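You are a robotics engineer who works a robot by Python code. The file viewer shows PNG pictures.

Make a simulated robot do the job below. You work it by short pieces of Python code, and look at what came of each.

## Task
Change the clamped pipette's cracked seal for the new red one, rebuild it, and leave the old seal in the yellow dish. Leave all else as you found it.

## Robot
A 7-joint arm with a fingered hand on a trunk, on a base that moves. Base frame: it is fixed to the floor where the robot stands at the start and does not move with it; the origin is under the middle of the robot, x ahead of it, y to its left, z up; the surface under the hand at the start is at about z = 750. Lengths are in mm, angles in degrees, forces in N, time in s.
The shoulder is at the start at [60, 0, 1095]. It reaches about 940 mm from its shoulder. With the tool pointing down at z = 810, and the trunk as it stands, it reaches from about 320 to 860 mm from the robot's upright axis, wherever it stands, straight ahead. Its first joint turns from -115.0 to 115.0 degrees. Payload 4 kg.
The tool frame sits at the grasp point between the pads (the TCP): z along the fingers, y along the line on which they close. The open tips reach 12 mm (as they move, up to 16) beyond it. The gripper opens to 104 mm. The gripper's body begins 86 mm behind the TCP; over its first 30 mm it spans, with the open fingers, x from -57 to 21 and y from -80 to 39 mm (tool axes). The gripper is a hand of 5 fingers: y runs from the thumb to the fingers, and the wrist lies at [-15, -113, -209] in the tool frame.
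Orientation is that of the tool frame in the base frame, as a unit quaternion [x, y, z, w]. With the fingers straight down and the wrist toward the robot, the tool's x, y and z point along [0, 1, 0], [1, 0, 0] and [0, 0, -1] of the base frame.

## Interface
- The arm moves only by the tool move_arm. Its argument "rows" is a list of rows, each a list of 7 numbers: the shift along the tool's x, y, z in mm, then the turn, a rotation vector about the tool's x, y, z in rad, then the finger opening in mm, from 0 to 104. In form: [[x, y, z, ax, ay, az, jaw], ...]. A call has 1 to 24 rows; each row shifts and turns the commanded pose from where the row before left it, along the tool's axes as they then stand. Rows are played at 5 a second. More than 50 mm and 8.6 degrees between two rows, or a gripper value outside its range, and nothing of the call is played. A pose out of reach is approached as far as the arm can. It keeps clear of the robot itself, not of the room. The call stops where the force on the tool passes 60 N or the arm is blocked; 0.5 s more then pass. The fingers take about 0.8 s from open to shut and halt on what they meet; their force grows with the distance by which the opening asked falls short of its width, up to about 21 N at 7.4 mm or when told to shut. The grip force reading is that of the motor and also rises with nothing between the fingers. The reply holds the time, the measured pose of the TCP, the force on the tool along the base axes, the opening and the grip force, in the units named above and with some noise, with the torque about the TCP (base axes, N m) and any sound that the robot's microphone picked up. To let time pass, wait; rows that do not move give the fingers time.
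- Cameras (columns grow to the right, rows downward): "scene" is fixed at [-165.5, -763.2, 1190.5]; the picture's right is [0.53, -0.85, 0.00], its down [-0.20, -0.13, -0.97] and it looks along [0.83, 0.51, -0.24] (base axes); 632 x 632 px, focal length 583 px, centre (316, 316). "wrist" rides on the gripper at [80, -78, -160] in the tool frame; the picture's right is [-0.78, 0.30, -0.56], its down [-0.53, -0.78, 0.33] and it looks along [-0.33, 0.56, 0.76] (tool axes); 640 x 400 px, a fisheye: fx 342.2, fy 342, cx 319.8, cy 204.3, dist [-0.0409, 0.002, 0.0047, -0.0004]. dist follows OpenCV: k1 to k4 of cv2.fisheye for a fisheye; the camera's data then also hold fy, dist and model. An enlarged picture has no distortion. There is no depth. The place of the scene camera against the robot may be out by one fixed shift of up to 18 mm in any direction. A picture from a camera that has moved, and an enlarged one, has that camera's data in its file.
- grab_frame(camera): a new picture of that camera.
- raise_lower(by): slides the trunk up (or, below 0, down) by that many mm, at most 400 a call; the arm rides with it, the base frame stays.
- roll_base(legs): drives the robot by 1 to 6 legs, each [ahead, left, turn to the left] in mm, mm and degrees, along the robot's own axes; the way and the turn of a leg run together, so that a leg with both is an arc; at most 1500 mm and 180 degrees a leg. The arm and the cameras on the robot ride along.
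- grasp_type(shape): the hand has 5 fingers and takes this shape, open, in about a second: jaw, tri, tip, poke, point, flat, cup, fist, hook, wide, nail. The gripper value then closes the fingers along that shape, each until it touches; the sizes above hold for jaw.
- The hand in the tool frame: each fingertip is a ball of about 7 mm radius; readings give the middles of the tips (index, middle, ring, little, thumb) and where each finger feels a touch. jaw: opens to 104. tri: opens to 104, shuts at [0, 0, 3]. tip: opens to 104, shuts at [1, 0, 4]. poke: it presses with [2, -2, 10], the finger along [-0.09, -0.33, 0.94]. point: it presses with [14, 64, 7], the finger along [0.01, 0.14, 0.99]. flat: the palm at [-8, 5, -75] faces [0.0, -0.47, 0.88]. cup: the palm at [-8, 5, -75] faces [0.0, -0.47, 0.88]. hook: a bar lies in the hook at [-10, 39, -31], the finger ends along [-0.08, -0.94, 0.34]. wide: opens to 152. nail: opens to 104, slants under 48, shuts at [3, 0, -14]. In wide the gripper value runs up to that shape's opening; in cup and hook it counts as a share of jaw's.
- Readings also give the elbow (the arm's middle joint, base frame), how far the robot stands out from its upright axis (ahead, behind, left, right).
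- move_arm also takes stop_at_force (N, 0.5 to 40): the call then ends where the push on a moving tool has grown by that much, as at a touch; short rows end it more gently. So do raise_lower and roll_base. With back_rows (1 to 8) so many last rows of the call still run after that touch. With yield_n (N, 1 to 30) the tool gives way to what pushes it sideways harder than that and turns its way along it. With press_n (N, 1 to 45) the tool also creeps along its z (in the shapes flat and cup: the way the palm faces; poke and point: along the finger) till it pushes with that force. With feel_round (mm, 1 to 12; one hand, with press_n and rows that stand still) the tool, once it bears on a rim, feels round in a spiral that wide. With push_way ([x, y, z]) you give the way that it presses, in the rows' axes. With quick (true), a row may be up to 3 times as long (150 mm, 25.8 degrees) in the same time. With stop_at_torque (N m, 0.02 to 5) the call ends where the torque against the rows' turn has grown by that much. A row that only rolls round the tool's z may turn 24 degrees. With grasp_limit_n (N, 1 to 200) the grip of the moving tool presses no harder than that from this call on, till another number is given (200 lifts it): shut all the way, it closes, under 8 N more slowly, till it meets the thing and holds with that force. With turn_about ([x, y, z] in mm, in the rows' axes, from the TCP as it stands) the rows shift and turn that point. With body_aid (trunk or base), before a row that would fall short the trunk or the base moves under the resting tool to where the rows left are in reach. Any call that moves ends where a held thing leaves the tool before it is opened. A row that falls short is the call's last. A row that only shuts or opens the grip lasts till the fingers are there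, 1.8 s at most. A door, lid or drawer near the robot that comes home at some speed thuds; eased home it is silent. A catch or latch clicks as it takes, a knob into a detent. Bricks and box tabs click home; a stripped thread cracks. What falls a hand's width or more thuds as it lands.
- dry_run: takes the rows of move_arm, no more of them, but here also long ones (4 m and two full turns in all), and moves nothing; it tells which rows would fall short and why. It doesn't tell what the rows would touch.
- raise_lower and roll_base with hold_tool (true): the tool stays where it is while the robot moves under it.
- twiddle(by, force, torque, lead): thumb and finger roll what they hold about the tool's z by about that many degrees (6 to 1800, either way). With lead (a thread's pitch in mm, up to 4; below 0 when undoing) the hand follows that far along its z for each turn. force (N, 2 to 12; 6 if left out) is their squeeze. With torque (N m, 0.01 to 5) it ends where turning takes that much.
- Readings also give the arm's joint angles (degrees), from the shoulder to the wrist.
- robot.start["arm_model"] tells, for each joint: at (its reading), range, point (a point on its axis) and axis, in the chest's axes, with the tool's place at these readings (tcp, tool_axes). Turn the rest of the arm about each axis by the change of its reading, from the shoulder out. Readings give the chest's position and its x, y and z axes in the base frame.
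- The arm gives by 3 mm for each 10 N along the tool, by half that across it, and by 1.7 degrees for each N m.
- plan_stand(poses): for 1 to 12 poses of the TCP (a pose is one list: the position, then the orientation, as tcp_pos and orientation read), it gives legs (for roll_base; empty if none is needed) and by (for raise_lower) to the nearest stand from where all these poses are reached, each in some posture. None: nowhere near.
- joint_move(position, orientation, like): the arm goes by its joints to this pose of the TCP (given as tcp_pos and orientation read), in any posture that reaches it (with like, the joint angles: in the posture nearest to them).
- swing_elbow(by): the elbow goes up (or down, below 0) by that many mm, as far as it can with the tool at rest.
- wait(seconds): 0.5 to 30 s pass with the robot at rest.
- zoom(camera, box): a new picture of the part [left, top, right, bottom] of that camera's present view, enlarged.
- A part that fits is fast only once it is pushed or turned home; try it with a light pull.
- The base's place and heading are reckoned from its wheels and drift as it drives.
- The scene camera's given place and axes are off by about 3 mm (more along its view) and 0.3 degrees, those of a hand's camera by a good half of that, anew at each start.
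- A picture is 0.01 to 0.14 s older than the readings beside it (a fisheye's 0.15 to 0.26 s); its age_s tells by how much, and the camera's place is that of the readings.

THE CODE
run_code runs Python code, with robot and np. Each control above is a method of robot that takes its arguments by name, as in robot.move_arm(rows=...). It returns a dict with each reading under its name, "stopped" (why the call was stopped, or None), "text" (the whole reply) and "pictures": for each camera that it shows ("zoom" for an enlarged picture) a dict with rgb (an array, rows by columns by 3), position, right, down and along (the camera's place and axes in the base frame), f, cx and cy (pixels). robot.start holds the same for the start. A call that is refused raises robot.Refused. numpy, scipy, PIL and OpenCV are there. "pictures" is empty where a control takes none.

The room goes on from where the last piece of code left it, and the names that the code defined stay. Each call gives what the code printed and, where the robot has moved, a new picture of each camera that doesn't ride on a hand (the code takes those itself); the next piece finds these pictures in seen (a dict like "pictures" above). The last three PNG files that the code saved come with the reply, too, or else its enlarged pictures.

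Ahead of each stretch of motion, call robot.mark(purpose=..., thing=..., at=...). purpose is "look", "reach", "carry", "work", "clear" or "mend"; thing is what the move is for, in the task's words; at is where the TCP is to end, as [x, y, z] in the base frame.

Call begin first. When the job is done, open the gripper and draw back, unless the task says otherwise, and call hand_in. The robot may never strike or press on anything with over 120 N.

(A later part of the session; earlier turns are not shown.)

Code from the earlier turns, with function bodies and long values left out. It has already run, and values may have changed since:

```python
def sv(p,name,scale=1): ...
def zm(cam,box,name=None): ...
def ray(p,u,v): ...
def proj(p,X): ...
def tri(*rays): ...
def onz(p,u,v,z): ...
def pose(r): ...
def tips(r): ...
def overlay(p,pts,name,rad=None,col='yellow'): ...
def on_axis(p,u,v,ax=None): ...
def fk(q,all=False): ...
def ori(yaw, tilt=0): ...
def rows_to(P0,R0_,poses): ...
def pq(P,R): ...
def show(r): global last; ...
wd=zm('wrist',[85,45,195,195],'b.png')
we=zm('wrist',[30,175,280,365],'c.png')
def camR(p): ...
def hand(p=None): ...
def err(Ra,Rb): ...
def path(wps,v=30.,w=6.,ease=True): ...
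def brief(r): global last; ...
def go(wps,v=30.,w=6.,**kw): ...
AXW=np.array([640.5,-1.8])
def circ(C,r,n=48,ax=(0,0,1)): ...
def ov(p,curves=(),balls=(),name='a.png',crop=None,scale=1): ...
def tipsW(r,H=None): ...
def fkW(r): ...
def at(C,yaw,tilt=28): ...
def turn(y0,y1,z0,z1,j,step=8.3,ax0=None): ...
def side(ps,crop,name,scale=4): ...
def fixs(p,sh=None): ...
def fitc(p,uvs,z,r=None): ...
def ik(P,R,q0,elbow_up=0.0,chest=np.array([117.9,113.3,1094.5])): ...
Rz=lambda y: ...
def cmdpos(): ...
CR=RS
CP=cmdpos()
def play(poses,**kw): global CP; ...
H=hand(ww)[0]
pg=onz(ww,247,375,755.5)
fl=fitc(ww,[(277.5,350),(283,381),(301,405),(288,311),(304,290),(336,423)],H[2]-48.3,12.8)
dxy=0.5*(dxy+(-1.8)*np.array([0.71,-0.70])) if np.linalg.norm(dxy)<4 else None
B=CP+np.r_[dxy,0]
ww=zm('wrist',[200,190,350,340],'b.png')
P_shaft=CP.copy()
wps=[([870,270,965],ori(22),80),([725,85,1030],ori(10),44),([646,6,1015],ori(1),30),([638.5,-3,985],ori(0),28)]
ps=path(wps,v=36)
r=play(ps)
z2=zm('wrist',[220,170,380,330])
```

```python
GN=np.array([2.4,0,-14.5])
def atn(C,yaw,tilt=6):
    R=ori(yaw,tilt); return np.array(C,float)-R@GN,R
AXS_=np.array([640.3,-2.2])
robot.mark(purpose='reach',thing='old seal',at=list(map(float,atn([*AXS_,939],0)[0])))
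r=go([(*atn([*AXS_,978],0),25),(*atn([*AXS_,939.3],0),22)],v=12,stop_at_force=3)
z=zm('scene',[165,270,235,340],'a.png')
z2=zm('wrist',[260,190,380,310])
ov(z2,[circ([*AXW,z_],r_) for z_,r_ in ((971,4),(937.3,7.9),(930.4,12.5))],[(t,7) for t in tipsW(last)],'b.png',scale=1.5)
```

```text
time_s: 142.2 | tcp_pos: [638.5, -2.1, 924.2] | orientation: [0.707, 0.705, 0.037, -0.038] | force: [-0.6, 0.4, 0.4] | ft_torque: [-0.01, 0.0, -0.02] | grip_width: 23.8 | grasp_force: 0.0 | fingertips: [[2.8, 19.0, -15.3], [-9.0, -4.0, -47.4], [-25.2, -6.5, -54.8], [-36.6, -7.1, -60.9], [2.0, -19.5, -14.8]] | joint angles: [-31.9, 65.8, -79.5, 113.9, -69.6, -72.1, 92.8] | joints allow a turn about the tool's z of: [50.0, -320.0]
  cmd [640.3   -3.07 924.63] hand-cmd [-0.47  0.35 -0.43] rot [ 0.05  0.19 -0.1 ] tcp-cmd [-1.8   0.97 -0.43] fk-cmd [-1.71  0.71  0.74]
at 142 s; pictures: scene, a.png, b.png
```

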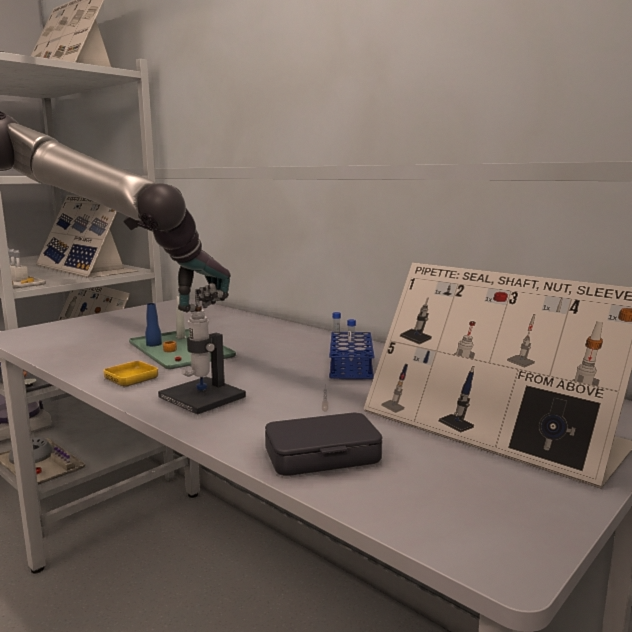

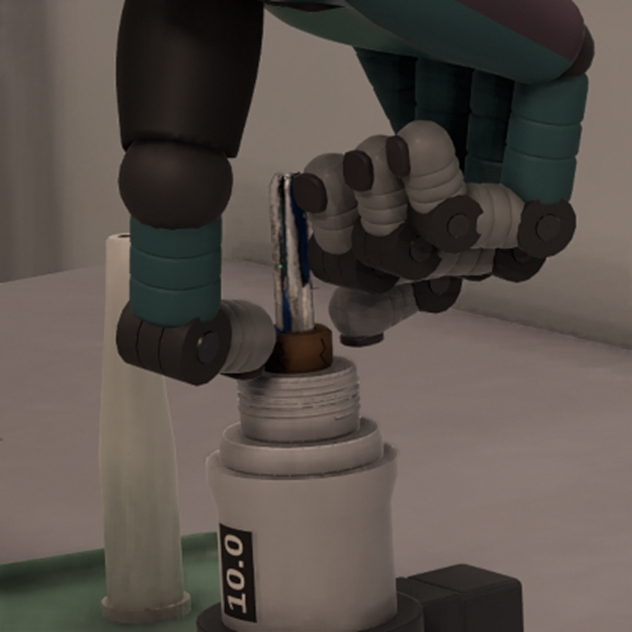

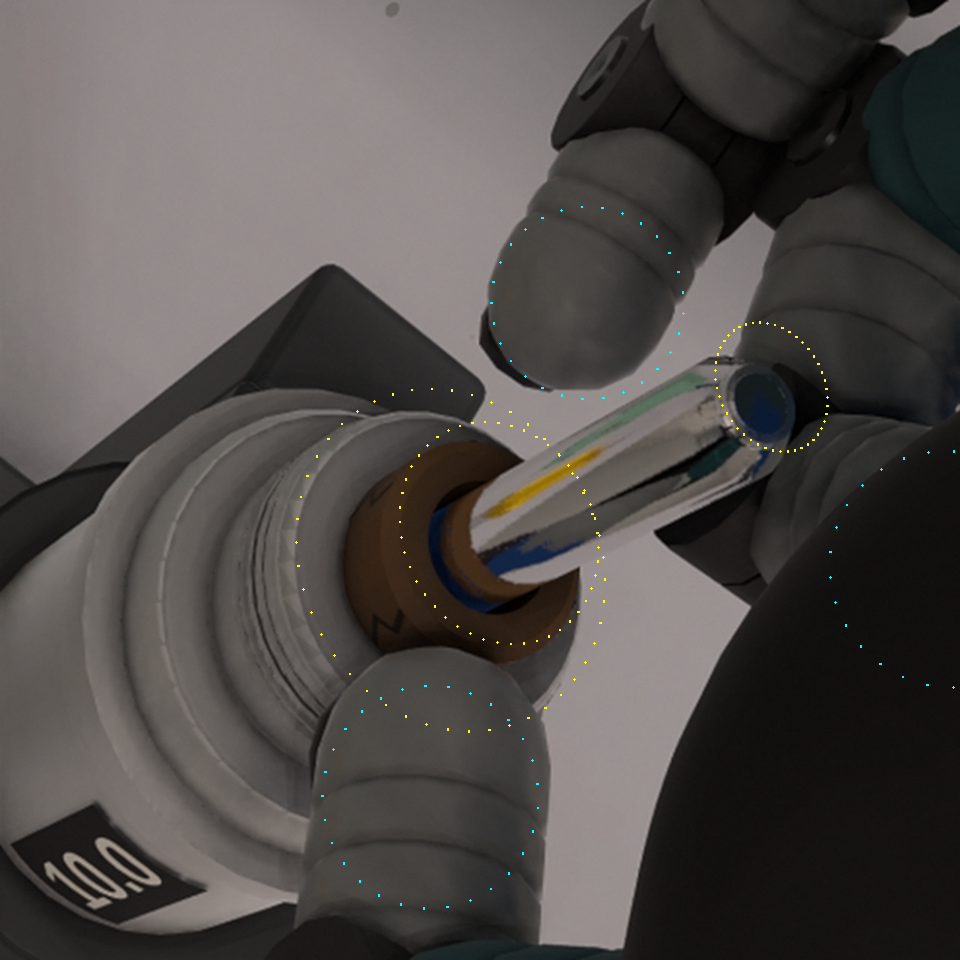

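```python
robot.mark(purpose='carry',thing='old seal',at=[648,205,752])
AXS_=np.array([638.9,-2.2])
r=play([(*atn([*AXS_,938.6],0),19.)])
r=play([(CP.copy(),CR,0.)],grasp_limit_n=6)
G_seal=CP.copy()
zg=zm('scene',[165,270,235,340]); wg=zm('wrist',[260,190,380,310])
r=play([(CP+[0,0,k],CR,0.) for k in (1.5,4,7,10)],stop_at_force=8)
z=zm('scene',[165,270,235,340],'a.png'); sv(zg,'b.png')
z2=zm('wrist',[260,190,380,310],'c.png')
```

```text
time_s: 142.9 | tcp_pos: [637.1, -2.1, 924.5] | orientation: [0.707, 0.705, 0.037, -0.038] | force: [-0.4, -0.7, 1.1] | ft_torque: [0.0, 0.03, 0.02] | grip_width: 19.6 | grasp_force: 0.1 | fingertips: [[3.2, 16.1, -13.9], [-9.2, -3.7, -47.3], [-25.2, -6.5, -54.8], [-37.1, -8.0, -61.8], [1.7, -16.3, -15.0]] | joint angles: [-32.0, 65.8, -79.5, 114.3, -69.5, -72.1, 92.5] | joints allow a turn about the tool's z of: [50.0, -320.0]
  cmd [638.9   -3.07 923.93] hand-cmd [-1.05  0.94 -0.14] rot [-0.    0.17 -0.06] tcp-cmd [-1.8   0.97  0.57] fk-cmd [-2.43  0.71  0.6 ]
time_s: 144.1 | tcp_pos: [639.3, -2.1, 925.5] | orientation: [0.707, 0.705, 0.037, -0.038] | force: [1.3, -0.6, 1.9] | mean force: [0.3, -0.24, 0.41] | ft_torque: [0.02, 0.03, -0.03] | grip_width: 10.6 | grasp_force: 6.1 | fingertips: [[3.8, 12.0, -13.3], [-9.5, -3.8, -53.4], [-24.9, -7.7, -60.1], [-36.3, -7.0, -66.1], [2.7, -14.4, -15.1]] | touch: [[2.1, 7.3, -10.2], -, -, -, [1.2, -9.6, -11.6]] | joint angles: [-32.0, 65.7, -79.6, 114.2, -69.6, -72.1, 92.6] | joints allow a turn about the tool's z of: [50.0, -320.0]
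  cmd [638.9   -3.07 923.93] hand-cmd [0.42 0.37 0.38] rot [ 0.1   0.22 -0.05] tcp-cmd [0.4  0.97 1.57] fk-cmd [-1.79  0.51  1.78]
time_s: 145.3 | tcp_pos: [637.3, -2.9, 933.4] | orientation: [0.707, 0.705, 0.036, -0.039] | force: [2.4, 0.1, -2.1] | ft_torque: [0.0, 0.0, 0.04] | grip_width: 9.7 | grasp_force: 6.4 | fingertips: [[3.7, 12.0, -12.5], [-8.7, -2.9, -58.5], [-25.3, -3.3, -66.2], [-36.8, -5.8, -70.3], [2.6, -14.3, -15.4]] | touch: [[3.2, 7.2, -8.2], -, -, -, [-0.3, -7.9, -8.3]] | joint angles: [-32.5, 65.3, -81.0, 114.1, -70.8, -72.8, 93.6] | joints allow a turn about the tool's z of: [50.0, -320.0]
  cmd [638.9   -3.07 933.93] hand-cmd [ 1.29  0.18 -0.51] rot [ 0.08  0.22 -0.15] tcp-cmd [-1.6   0.17 -0.53] fk-cmd [-2.11  0.59 -0.42]
at 145 s; pictures: scene, a.png, b.png, c.png
```

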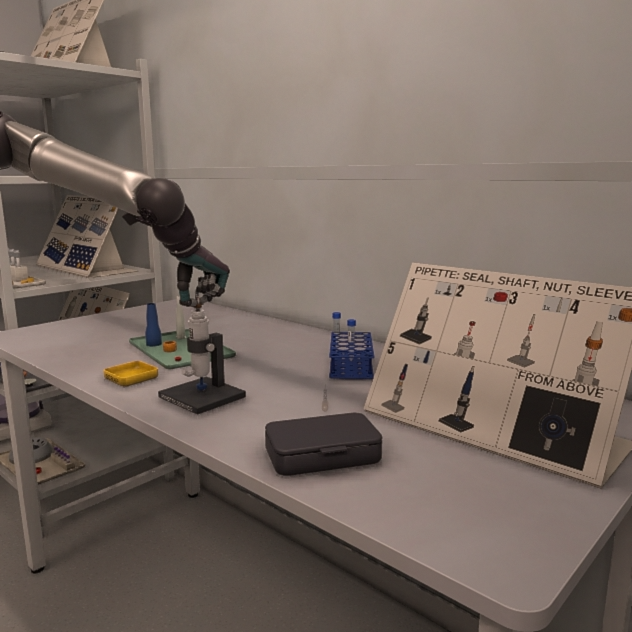

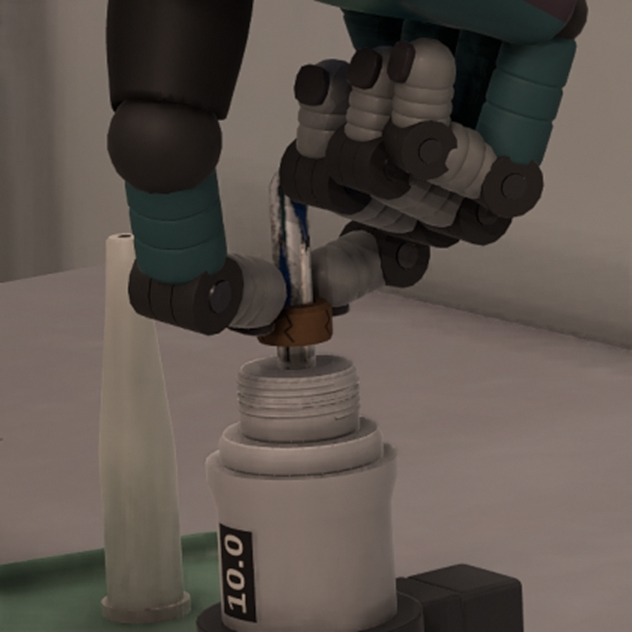

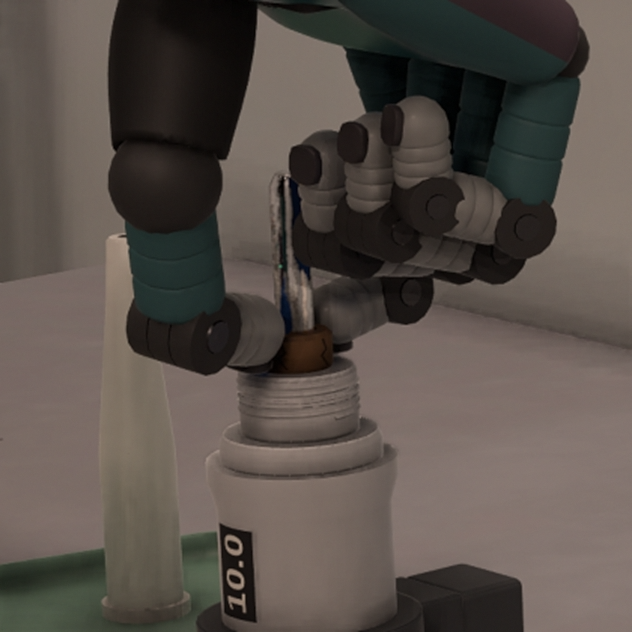

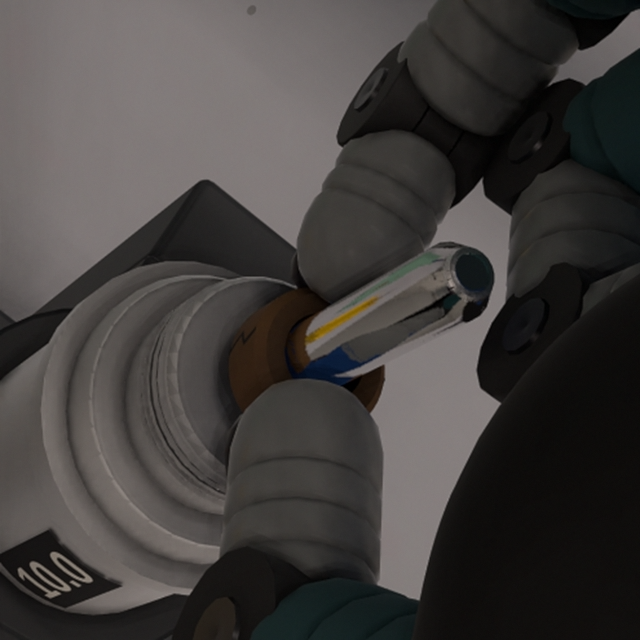

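```python
B=CP+[1.2,0,0]
r=play([(B+[0,0,k],CR,0.) for k in (0.3,2,5,9,14,20,26,32,38,43)],stop_at_force=6)
z=zm('scene',[165,255,235,325],'a.png')
z2=zm('wrist',[260,190,380,310],'c.png')
```

```text
time_s: 147.9 | tcp_pos: [637.3, -2.8, 978.0] | orientation: [0.706, 0.706, 0.036, -0.039] | force: [0.0, 0.5, 0.2] | ft_torque: [-0.03, -0.02, 0.0] | grip_width: 9.5 | grasp_force: 2.8 | fingertips: [[3.7, 12.0, -12.5], [-9.5, -2.9, -54.2], [-25.5, -6.0, -60.4], [-36.0, -6.7, -66.8], [3.1, -13.7, -14.9]] | touch: [[0.3, 7.4, -7.5], -, -, -, [0.0, -7.7, -7.6]] | joint angles: [-34.2, 61.8, -86.7, 112.3, -77.0, -74.8, 98.2] | joints allow a turn about the tool's z of: [50.0, -320.0]
  cmd [640.1   -3.07 976.93] hand-cmd [-0.58  0.14  0.73] rot [ 0.05  0.22 -0.03] tcp-cmd [-2.8   0.27  1.07] fk-cmd [-2.56 -0.93  1.05]
at 148 s; pictures: scene, a.png, c.png
```

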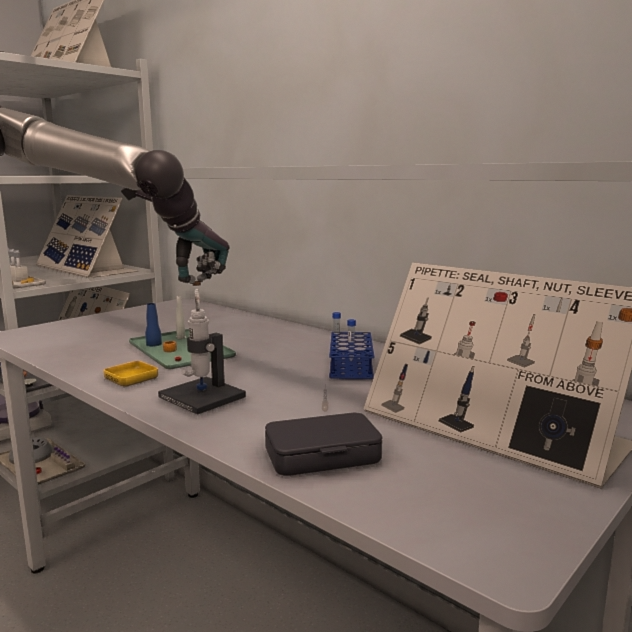

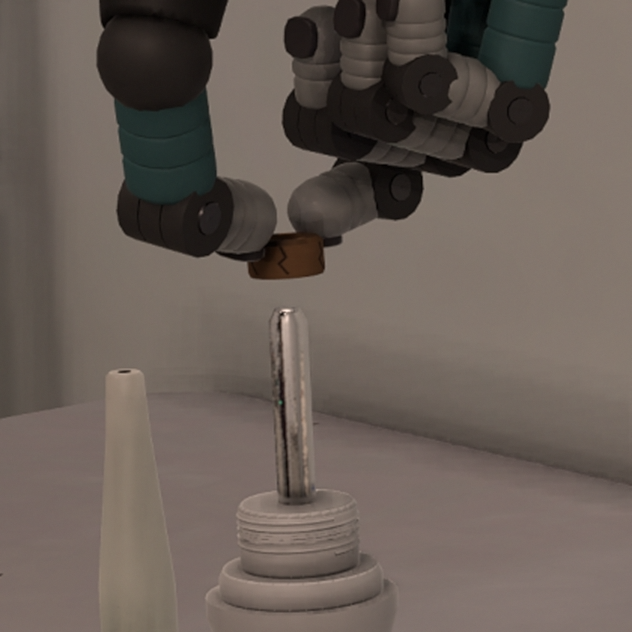

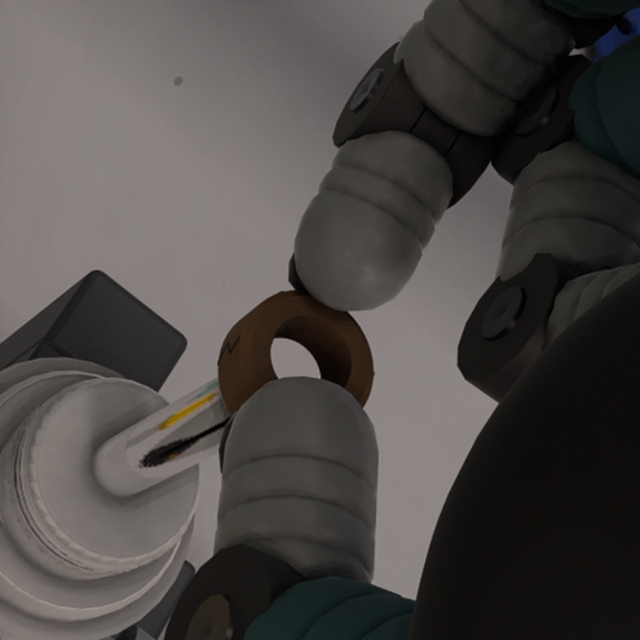

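```python
sd=zm('scene',[95,345,170,400])
cs=np.array([onz(we,u,v,771) for u,v in [(131,197),(240,124),(333,190),(237,270)]]); print(cs,cs.mean(0))
DISH=cs.mean(0)[:2]+[0.5,-0.5]
Pp=CP+CR@GN; print('pinch',Pp)
wps=[(*atn(Pp+[0,3,9],1),0.),(*atn([642,70,1000],10),0.),(*atn([647,170,905],27),0.),(*atn([*DISH,830],34),0.),(*atn([*DISH,795],34),0.)]
ps=path(wps,v=22); print(len(ps)); print(robot.dry_run(rows=rows_to(CP,CR,ps))['text'].split('\n')[0])
robot.mark(purpose='carry',thing='old seal',at=list(map(float,atn([*DISH,768],34)[0])))
r=play(ps)
z=zm('scene',[95,320,175,400],'a.png')
z2=zm('wrist',[190,130,410,350],'c.png')
```

```text
[[616.52 256.15 771.  ]
 [696.27 243.22 771.  ]
 [683.2  160.4  771.  ]
 [600.73 174.51 771.  ]] [649.18 208.57 771.  ]
pinch [640.1  -2.2 991.6]
18
every row is in reach
time_s: 151.9 | tcp_pos: [648.4, 208.0, 779.9] | orientation: [0.469, 0.882, 0.023, -0.047] | force: [0.4, -0.3, 0.4] | ft_torque: [0.03, -0.01, 0.0] | grip_width: 9.5 | grasp_force: 2.8 | fingertips: [[3.8, 11.4, -12.5], [-9.5, -2.9, -54.2], [-25.5, -6.0, -60.4], [-36.0, -6.7, -66.8], [3.1, -13.7, -14.9]] | touch: [[0.6, 6.7, -7.2], -, -, -, [-0.5, -8.2, -9.1]] | joint angles: [-47.6, 79.9, -61.7, 107.8, -52.6, -71.7, 74.4] | joints allow a turn about the tool's z of: [60.0, -280.0]
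  cmd [650.17 207.35 780.33] hand-cmd [-1.32  2.44 -0.48] rot [-0.07  0.16  0.04] tcp-cmd [-1.77  0.65 -0.43] fk-cmd [-2.93 -0.46  0.07]
at 152 s; pictures: scene, a.png, c.png
```

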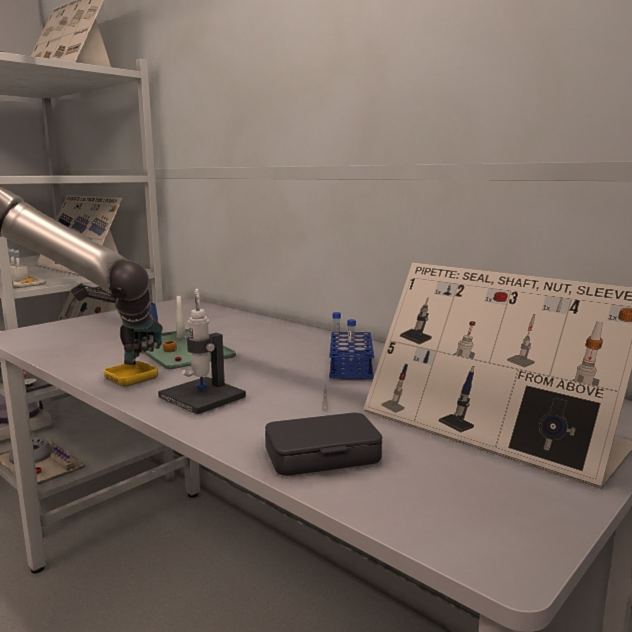

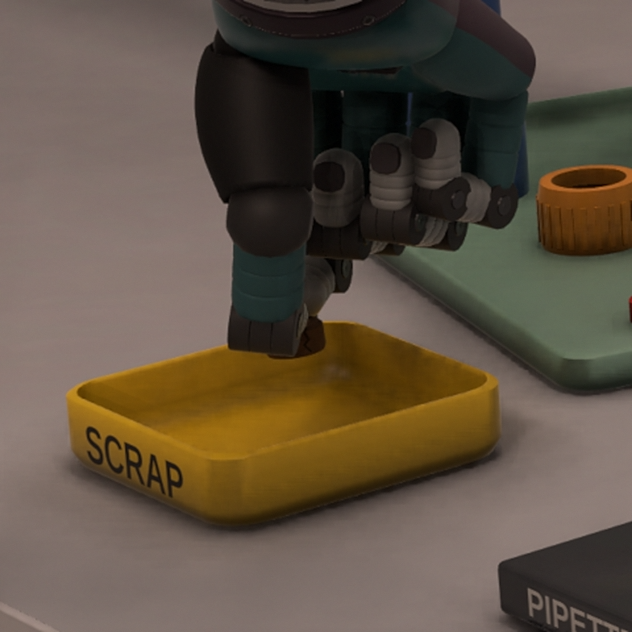

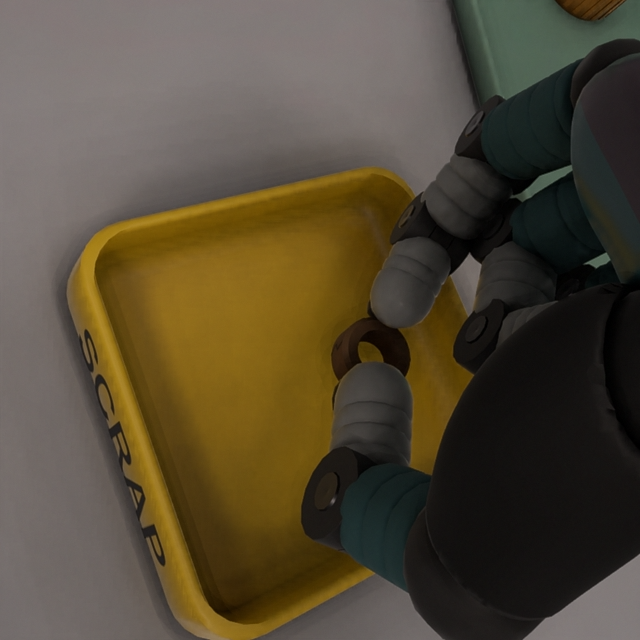

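```python
H,HR=hand(z2); Rf=ori(34)
for uv in [(101,245),(380,177),(228,622)]:
    X=onz(z2,*uv,772); print('corner (tool-ish axes, from pinch)',Rf.T@(X-(H+HR@GN)))
X,e=tri(ray(z2,326,490),ray(fixs(z),229,325)); print('thumb knuckle',HR.T@(X-H),e[0]-e[1])
print('rim z',tri(ray(z2,92,243),ray(fixs(z),70,391)))
```

```text
corner (tool-ish axes, from pinch) [60.24  0.2  22.53]
corner (tool-ish axes, from pinch) [ 9.53 52.65 22.53]
corner (tool-ish axes, from pinch) [  5.18 -54.99  22.53]
thumb knuckle [  7.7  -32.43 -18.6 ] [-1.31  0.78 -0.72]
rim z (array([615.62, 261.48, 769.77]), [array([-1.27,  0.86, -0.25]), array([ 1.27, -0.86,  0.25])])
at 152 s; pictures: none, as the robot has not moved
```

```python
D2=np.r_[DISH,0]+Rf@np.array([5.5,-0.5,0])
ps=[(*atn([D2[0],D2[1],z_],34),0.) for z_ in (791,786,781,776.5,773,771,769.5,768,766.5)]
r=play(ps,stop_at_force=2)
z=zm('scene',[95,320,175,400],'a.png')
z2=zm('wrist',[190,130,410,350],'c.png'); print(CP+CR@GN)
```

```text
time_s: 154.2 | tcp_pos: [644.7, 211.8, 752.8] | orientation: [0.469, 0.882, 0.022, -0.046] | force: [1.2, -0.2, 1.4] | ft_torque: [0.0, 0.01, -0.02] | grip_width: 9.6 | grasp_force: 3.2 | fingertips: [[3.8, 11.4, -12.5], [-9.5, -2.9, -54.2], [-25.5, -6.0, -60.4], [-36.0, -6.7, -66.8], [3.1, -13.7, -14.9]] | touch: [[1.2, 7.5, -7.0], -, -, -, [-0.5, -7.7, -7.8]] | joint angles: [-47.3, 82.7, -58.9, 106.7, -49.0, -70.6, 72.6] | joints allow a turn about the tool's z of: [220.0, -210.0]
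  cmd [646.68 211.63 751.83] hand-cmd [-1.09 -0.16 -0.11] rot [-0.14  0.18  0.09] tcp-cmd [-1.98  0.17  0.97] fk-cmd [-2.76  0.43 -0.04]
[646.19 212.35 766.5 ]
at 154 s; pictures: scene, a.png, c.png
```

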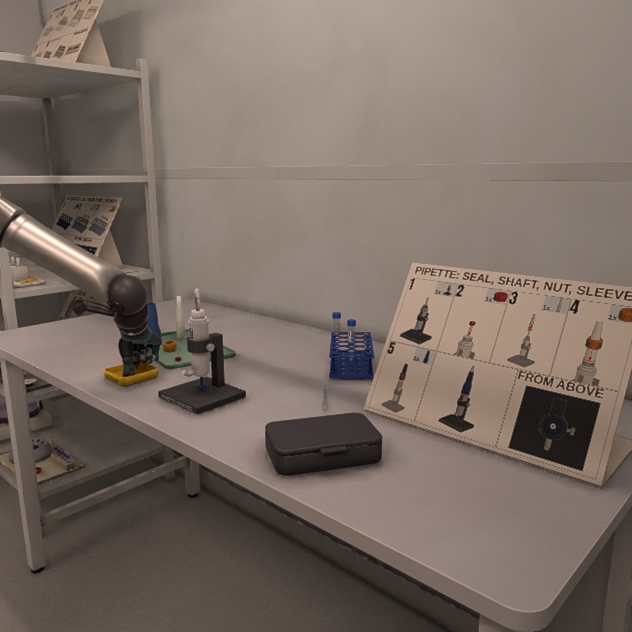

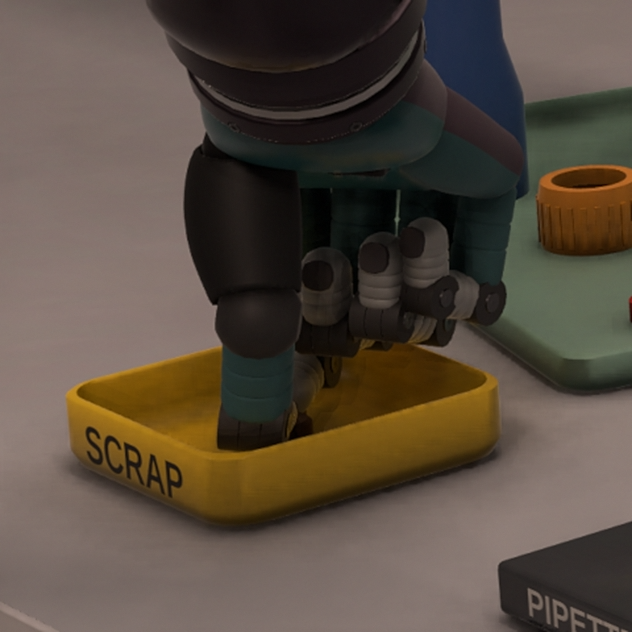

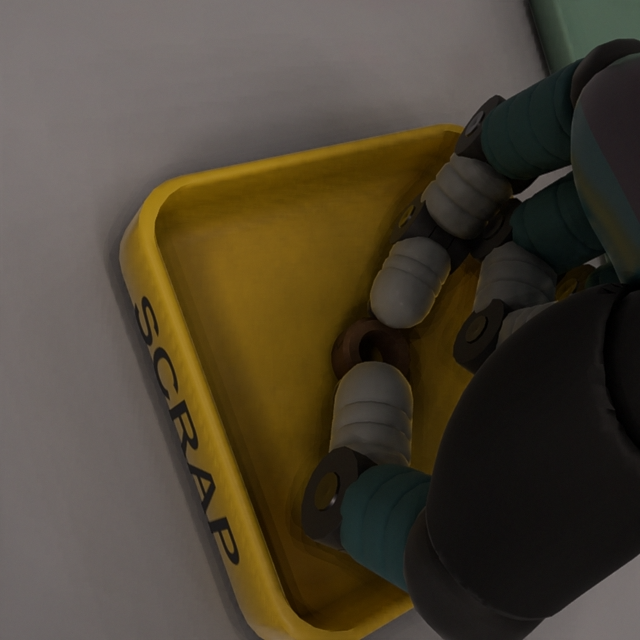

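```python
robot.mark(purpose='clear',thing='old seal',at=[648,212,790])
r=play([(CP.copy(),CR,19.)])
print('red seal from earlier view',onz(wd,323,517,762.5))
robot.mark(purpose='reach',thing='new red seal',at=[783,207,780])
Pp=CP+CR@GN
wps=[(*atn(Pp+[0,0,25],34),20),(*atn(Pp+[25,0,50],33),22),(*atn([760,207,815],29),23),(*atn([783,207,792],28),23)]
ps=path(wps,v=22); print(len(ps))
r=play(ps)
z=zm('scene',[135,315,220,400],'a.png')
z2=zm('wrist',[170,160,410,400],'b.png')
z3=zm('wrist',[260,195,350,285],'c.png')
```

```text
time_s: 155.6 | tcp_pos: [644.5, 211.9, 752.4] | orientation: [0.469, 0.882, 0.022, -0.046] | force: [0.4, -0.1, 0.1] | mean force: [0.15, -0.05, 0.02] | ft_torque: [0.04, 0.01, -0.03] | grip_width: 18.7 | grasp_force: 0.1 | fingertips: [[3.4, 16.7, -12.8], [-9.0, -3.7, -48.1], [-25.3, -7.3, -55.2], [-35.9, -8.3, -62.3], [3.0, -16.3, -15.0]] | joint angles: [-47.3, 82.7, -58.9, 106.7, -48.9, -70.6, 72.6] | joints allow a turn about the tool's z of: [220.0, -210.0]
  cmd [646.68 211.63 751.83] hand-cmd [-1.21 -0.05 -0.42] rot [-0.13  0.19  0.08] tcp-cmd [-2.18  0.27  0.57] fk-cmd [-2.31  0.52  0.12]
red seal from earlier view [784.37 203.02 762.5 ]
11
time_s: 158.3 | tcp_pos: [782.2, 207.4, 777.7] | orientation: [0.513, 0.857, 0.026, -0.048] | force: [0.0, -0.8, 0.5] | ft_torque: [0.01, 0.03, -0.02] | grip_width: 21.4 | grasp_force: 0.1 | fingertips: [[2.8, 18.1, -12.5], [-9.0, -3.7, -48.1], [-25.3, -7.3, -55.2], [-36.3, -9.0, -61.6], [1.4, -19.2, -15.0]] | joint angles: [-36.5, 84.0, -62.8, 80.5, -59.5, -61.7, 94.4] | joints allow a turn about the tool's z of: [50.0, -90.0]
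  cmd [783.41 206.23 777.33] hand-cmd [-1.47 -0.43  0.29] rot [0.05 0.34 0.18] tcp-cmd [-1.21  1.17  0.37] fk-cmd [-2.38  0.46  0.57]
at 158 s; pictures: scene, a.png, b.png, c.png
```

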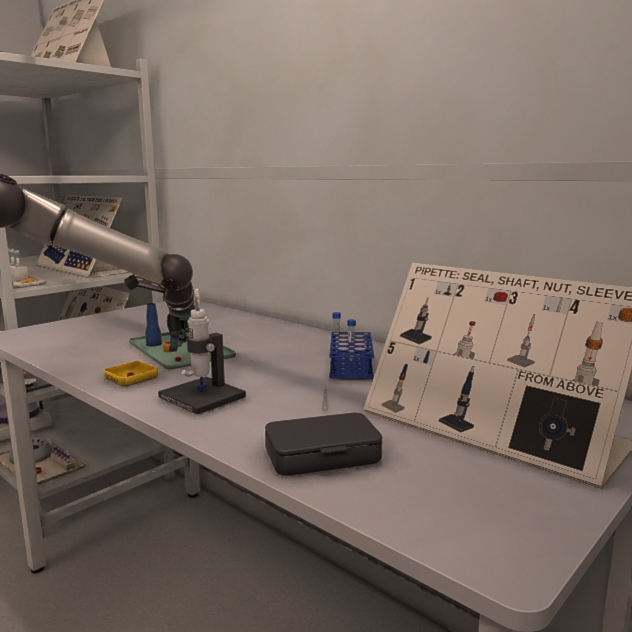

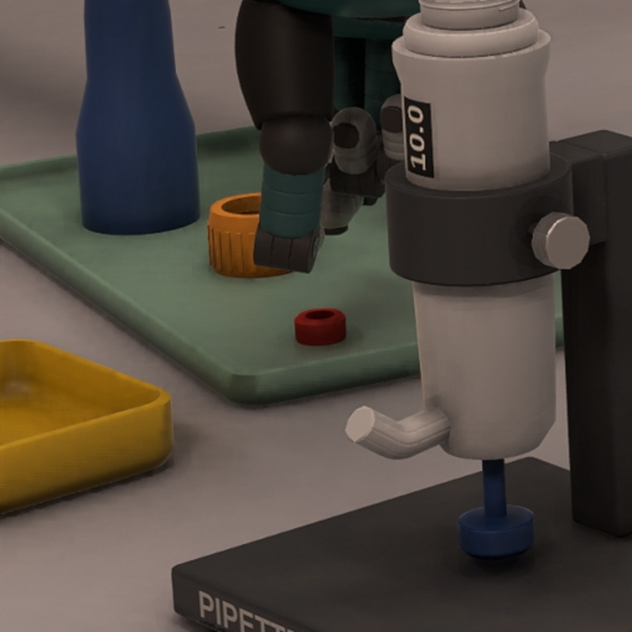

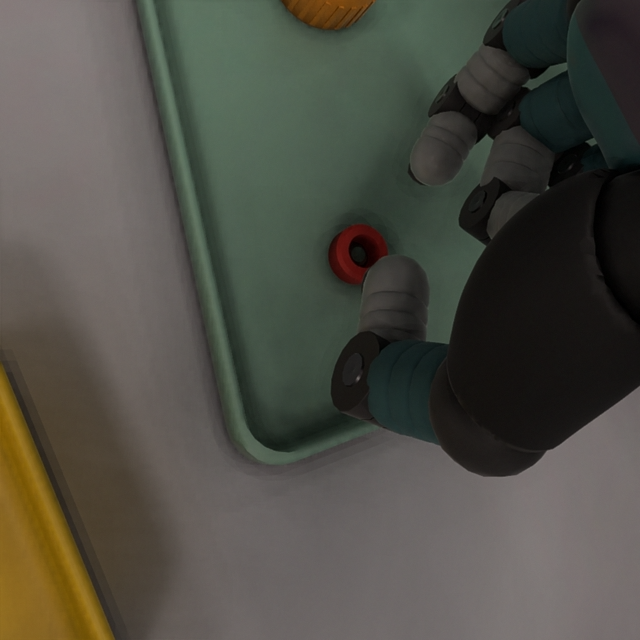

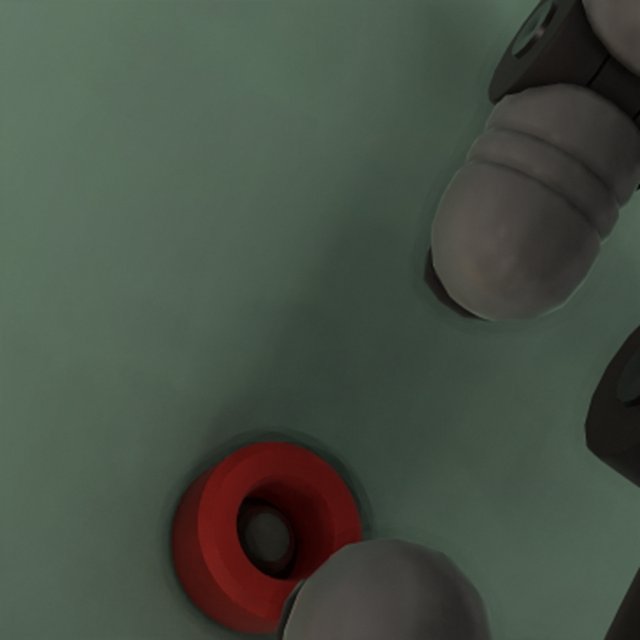

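```python
H,HR=hand(z3); Rf=ori(28); PP=H+HR@GN; print('pinch',PP)
for zt_ in (762.5,761):
    c=fitc(z3,[(237,528),(246,497),(275,482),(312,497),(329,530),(270,577),(246,556)],zt_); print(zt_,c, Rf.T@(np.r_[c[0][:2],zt_]-PP))
X,e=tri(ray(z3,283,530),ray(fixs(z),320,315)); print(X,e[0]-e[1])
print('seal height',on_axis(fixs(z),295,318,X[:2]),on_axis(fixs(z),296,337,X[:2]),on_axis(fixs(z),346,317,X[:2]),on_axis(fixs(z),346,336,X[:2]))
S=np.r_[c[0][:2],762]
for uv in [(232,370),(243,420),(258,443),(280,452),(305,447),(350,432)]:
    print(uv,Rf.T@(onz(z2,*uv,763)-S))
print('rim corner z',tri(ray(z2,256,452),ray(fixs(z),240,376)))
print('thumb knuckle',HR.T@(tri(ray(z2,352,369),ray(fixs(z),257,245))[0]-H))
```

```text
pinch [781.62 206.56 792.29]
762.5 (array([781.26, 207.19,   4.33]), array([ 0.03,  0.07, -0.04, -0.07,  0.09, -0.03, -0.03])) [ 0.72 -0.02 29.79]
761 (array([782.06, 207.05,   4.36]), array([ 0.03,  0.07, -0.04, -0.07,  0.09, -0.03, -0.03])) [ 0.23  0.62 31.29]
[783.58 206.36 760.41] [-1.82  1.3  -1.08]
seal height [ -6.67 760.62] [ -6.72 754.27] [  9.13 759.72] [  8.78 753.38]
(232, 370) [ 20.78 -42.42  -1.  ]
(243, 420) [ 13.61 -51.29  -1.  ]
(258, 443) [  8.19 -54.44  -1.  ]
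(280, 452) [  2.43 -54.32  -1.  ]
(305, 447) [ -2.94 -51.19  -1.  ]
(350, 432) [-12.6  -44.03  -1.  ]
rim corner z (array([730.05, 186.4 , 759.35]), [array([-0.47,  0.36, -0.19]), array([ 0.47, -0.36,  0.19])])
thumb knuckle [  7.16 -37.88 -17.48]
at 158 s; pictures: none, as the robot has not moved
```

```python
Pp=CP+CR@GN; SC=Pp[:2]+(Rf@np.array([0.6,0,0]))[:2]
robot.mark(purpose='reach',thing='new red seal',at=list(map(float,atn([*SC,762],16)[0])))
ps=[(*atn([*SC,z_],y_),23.) for z_,y_ in ((788,25),(783,21),(778,17.5),(773,16),(769,16),(766,16),(764,16),(762.5,16),(761,16),(759.5,16),(758,16))]
r=play(ps,stop_at_force=2.5); print(CP+CR@GN)
z=zm('scene',[145,325,210,390],'a.png')
z2=zm('wrist',[170,160,410,400],'b.png')
z3=zm('wrist',[260,190,380,310],'c.png')
```

```text
time_s: 161.1 | tcp_pos: [781.9, 206.1, 746.1] | orientation: [0.601, 0.798, 0.029, -0.041] | force: [-0.6, -0.2, 0.3] | ft_torque: [0.01, 0.0, -0.01] | grip_width: 22.5 | grasp_force: 0.0 | fingertips: [[1.7, 17.5, -14.5], [-9.0, -3.7, -48.1], [-25.3, -7.3, -55.2], [-36.3, -9.0, -61.6], [1.4, -19.2, -15.0]] | touch: [[2.1, 17.7, -6.6], -, -, -, -] | joint angles: [-39.6, 85.9, -60.5, 82.7, -55.2, -51.9, 101.2] | joints allow a turn about the tool's z of: [30.0, -100.0] | stopped in row 11: the force on the tool changed by as much as was asked; the commanded pose now lies on the row's line, as far along as the tool got
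  STOPPED: stopped in row 11: the force on the tool changed by as much as was asked; the commanded pose now lies on the row's line, as far along as the tool got  hand [782.51 205.52 747.26] fk [780.99 206.6  747.15] rot vs last row [-0.36  0.12  0.1 ]
[782.72 207.53 761.52]
at 161 s; pictures: scene, a.png, b.png, c.png
```

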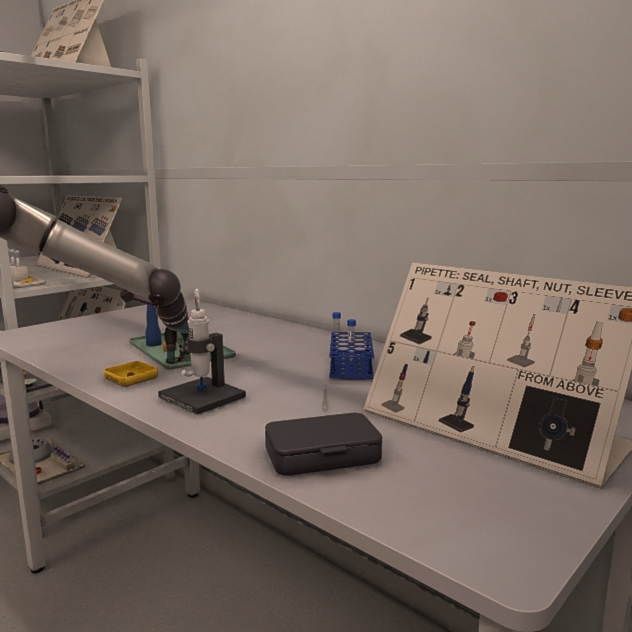

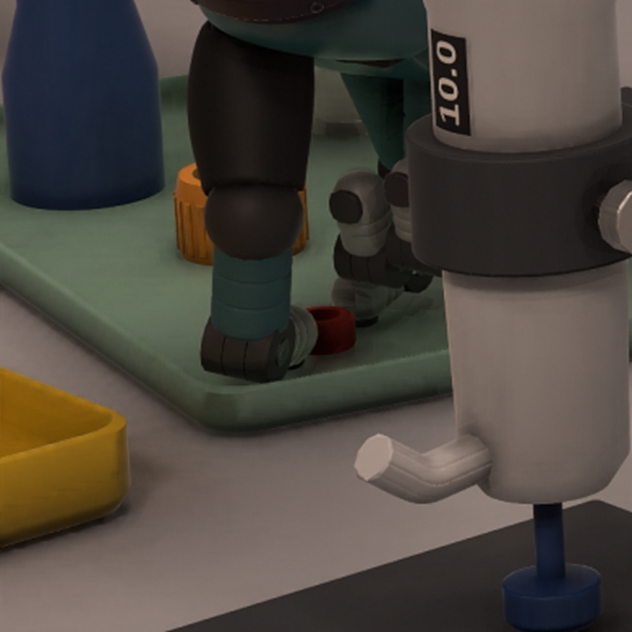

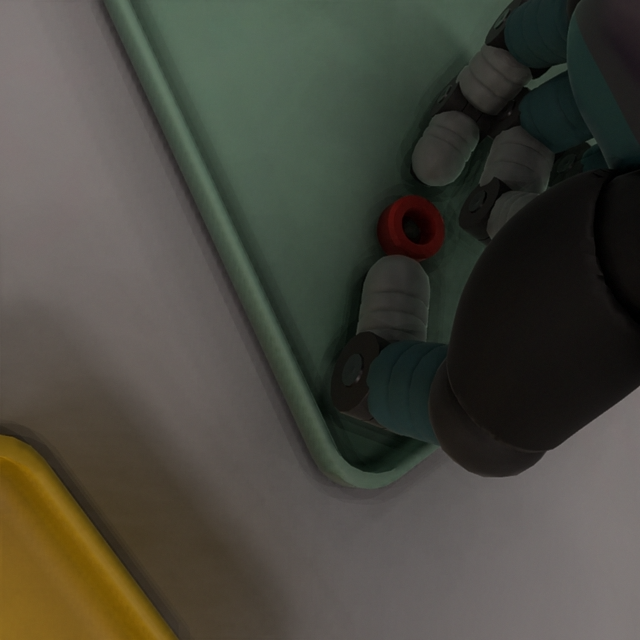

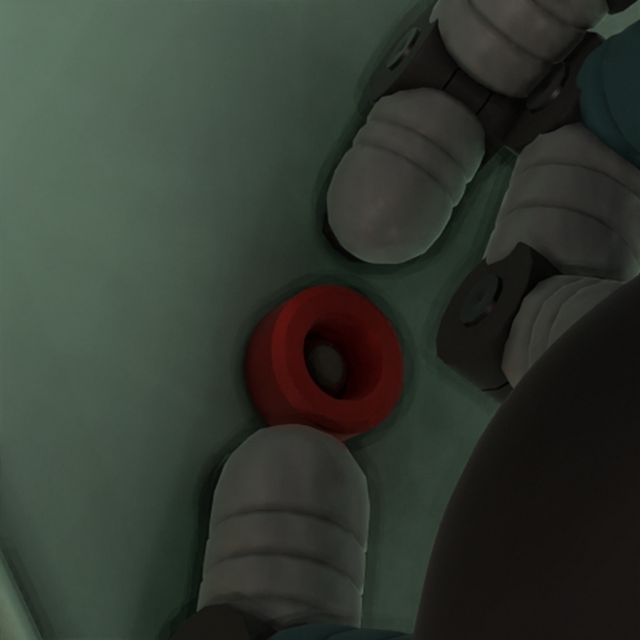

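```python
H,HR=hand(z3); 
c=fitc(z3,[(304,358),(314,330),(339,318),(370,331),(383,363),(375,390),(349,401),(317,386)],H[2]+14.6-0.8); print(c, HR.T@(np.r_[c[0][:2],H[2]+13.8]-H))
B=CP+ori(16)@np.array([-1.0,0,0])
robot.mark(purpose='carry',thing='new red seal',at=list(map(float,atn([640.3,-2.2,938],0)[0])))
r=play([(B,CR,20.)]+[(B,CR,0.)]*6,press_n=3,grasp_limit_n=6)
wg2=zm('wrist',[260,190,380,310],'b.png'); CP=cmdpos(); print(CP,CP+CR@GN)
r=play([(CP+[0,0,k],CR,0.) for k in (4,11,19,27)])
z=zm('scene',[145,315,210,380],'a.png')
z3=zm('wrist',[260,190,380,310],'c.png')
```

```text
(array([782.89, 205.62,   4.59]), array([ 0.23, -0.11, -0.16,  0.12,  0.08,  0.  , -0.19,  0.04])) [  1.36   0.34 -13.73]
time_s: 163.5 | tcp_pos: [780.9, 206.1, 745.8] | orientation: [0.601, 0.798, 0.029, -0.041] | force: [-0.4, 0.4, 2.5] | mean force: [-1.04, -0.23, 3.8] | ft_torque: [0.03, -0.07, 0.0] | grip_width: 13.6 | grasp_force: 5.9 | fingertips: [[2.1, 12.9, -15.3], [-6.7, -3.4, -57.9], [-24.9, -4.5, -65.0], [-37.5, -4.4, -71.2], [3.1, -13.0, -15.8]] | touch: [[4.2, 9.4, -11.8], -, -, -, [0.9, -8.0, -14.2]] | joint angles: [-39.4, 86.0, -60.3, 82.7, -55.0, -51.8, 100.9] | joints allow a turn about the tool's z of: [30.0, -100.0]
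  STOPPED: None  hand [782.37 205.88 746.2 ] fk [780.48 204.89 745.78] rot vs last row [-0.21  0.04  0.12]
  cmd [783.23 205.73 745.27] hand-cmd [-0.86  0.15  0.92] rot [-0.21  0.04  0.12] tcp-cmd [-2.33  0.37  0.53] fk-cmd [-2.76 -0.84  0.5 ]
[783.82 204.9  744.27] [783.58 205.74 758.94]
time_s: 164.9 | tcp_pos: [782.9, 205.9, 772.1] | orientation: [0.601, 0.798, 0.028, -0.042] | force: [-0.5, 1.0, 0.8] | ft_torque: [0.01, 0.0, 0.0] | grip_width: 11.9 | grasp_force: 5.8 | fingertips: [[3.0, 12.3, -14.0], [-6.7, -3.4, -57.9], [-24.9, -4.5, -65.0], [-37.5, -4.4, -71.2], [2.1, -12.9, -15.6]] | touch: [[1.7, 7.9, -11.2], -, -, -, [0.7, -6.6, -10.3]] | joint angles: [-40.0, 82.9, -61.5, 84.3, -58.2, -52.7, 102.4] | joints allow a turn about the tool's z of: [40.0, -110.0]
  cmd [783.82 204.9  771.27] hand-cmd [-1.19  1.7   0.88] rot [-0.26  0.15  0.1 ] tcp-cmd [-0.92  1.    0.83] fk-cmd [-2.84 -0.29  0.71]
at 165 s; pictures: scene, b.png, a.png, c.png
```

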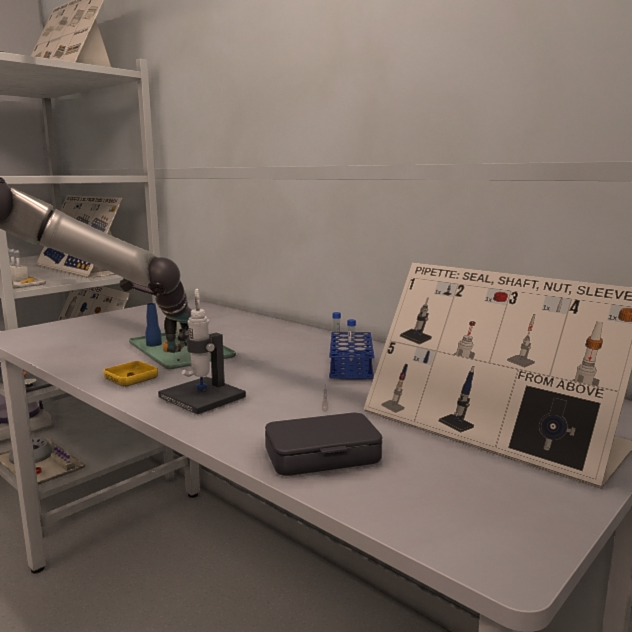

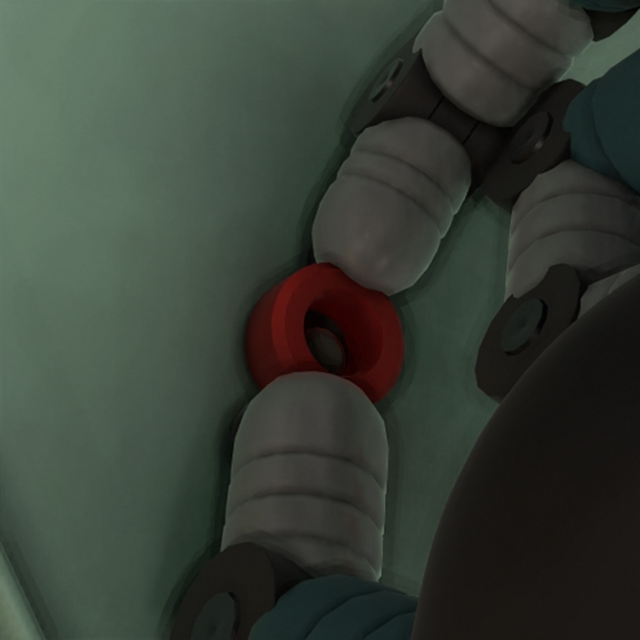

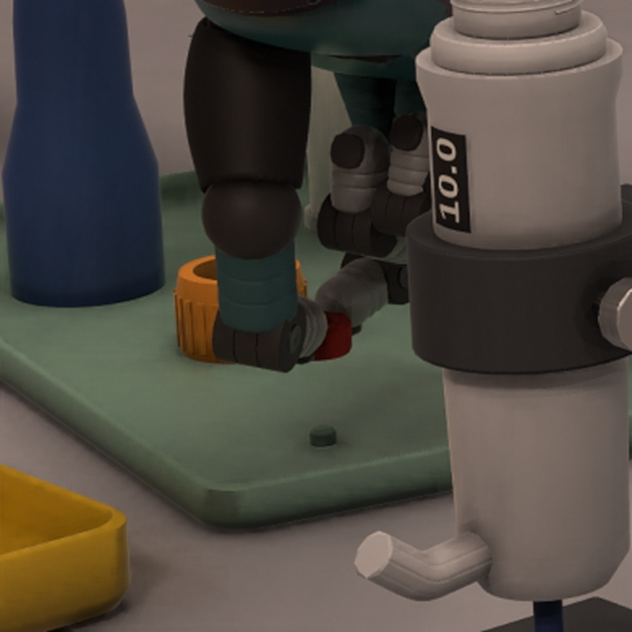

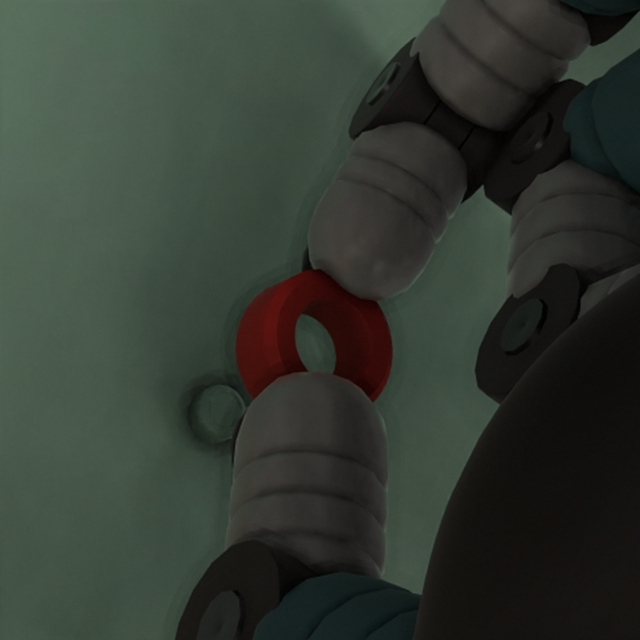

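```python
Pp=CP+CR@GN
wps=[(*atn(Pp+[-6,-8,45],15),0.),(*atn([720,130,960],10),0.),(*atn([660,35,1012],3),0.),(*atn([640.3,-2.2,1000],0),0.),(*atn([640.3,-2.2,985],0),0.)]
ps=path(wps,v=24); print(len(ps)); print(robot.dry_run(rows=rows_to(CP,CR,ps))['text'].split('\n')[0])
r=play(ps)
z=zm('scene',[172,262,222,312],'a.png')
z3=zm('wrist',[260,190,380,310],'c.png')
```

```text
19
every row is in reach
time_s: 169.2 | tcp_pos: [637.7, -1.8, 971.3] | orientation: [0.707, 0.706, 0.034, -0.037] | force: [0.9, -0.3, -0.4] | ft_torque: [0.02, 0.03, 0.02] | grip_width: 11.9 | grasp_force: 6.0 | fingertips: [[3.0, 12.3, -14.0], [-6.7, -3.4, -57.9], [-24.9, -4.5, -65.0], [-37.5, -4.4, -71.2], [2.1, -12.9, -15.6]] | touch: [[2.0, 8.2, -11.5], -, -, -, [1.0, -7.3, -10.9]] | joint angles: [-33.8, 57.3, -82.6, 112.8, -79.3, -69.6, 96.6] | joints allow a turn about the tool's z of: [50.0, -320.0]
  cmd [640.3   -3.07 970.33] hand-cmd [-1.62  1.14  1.24] rot [-0.15  0.23 -0.04] tcp-cmd [-2.6   1.27  0.97] fk-cmd [-3.37  0.62  1.32]
at 169 s; pictures: scene, a.png, c.png
```

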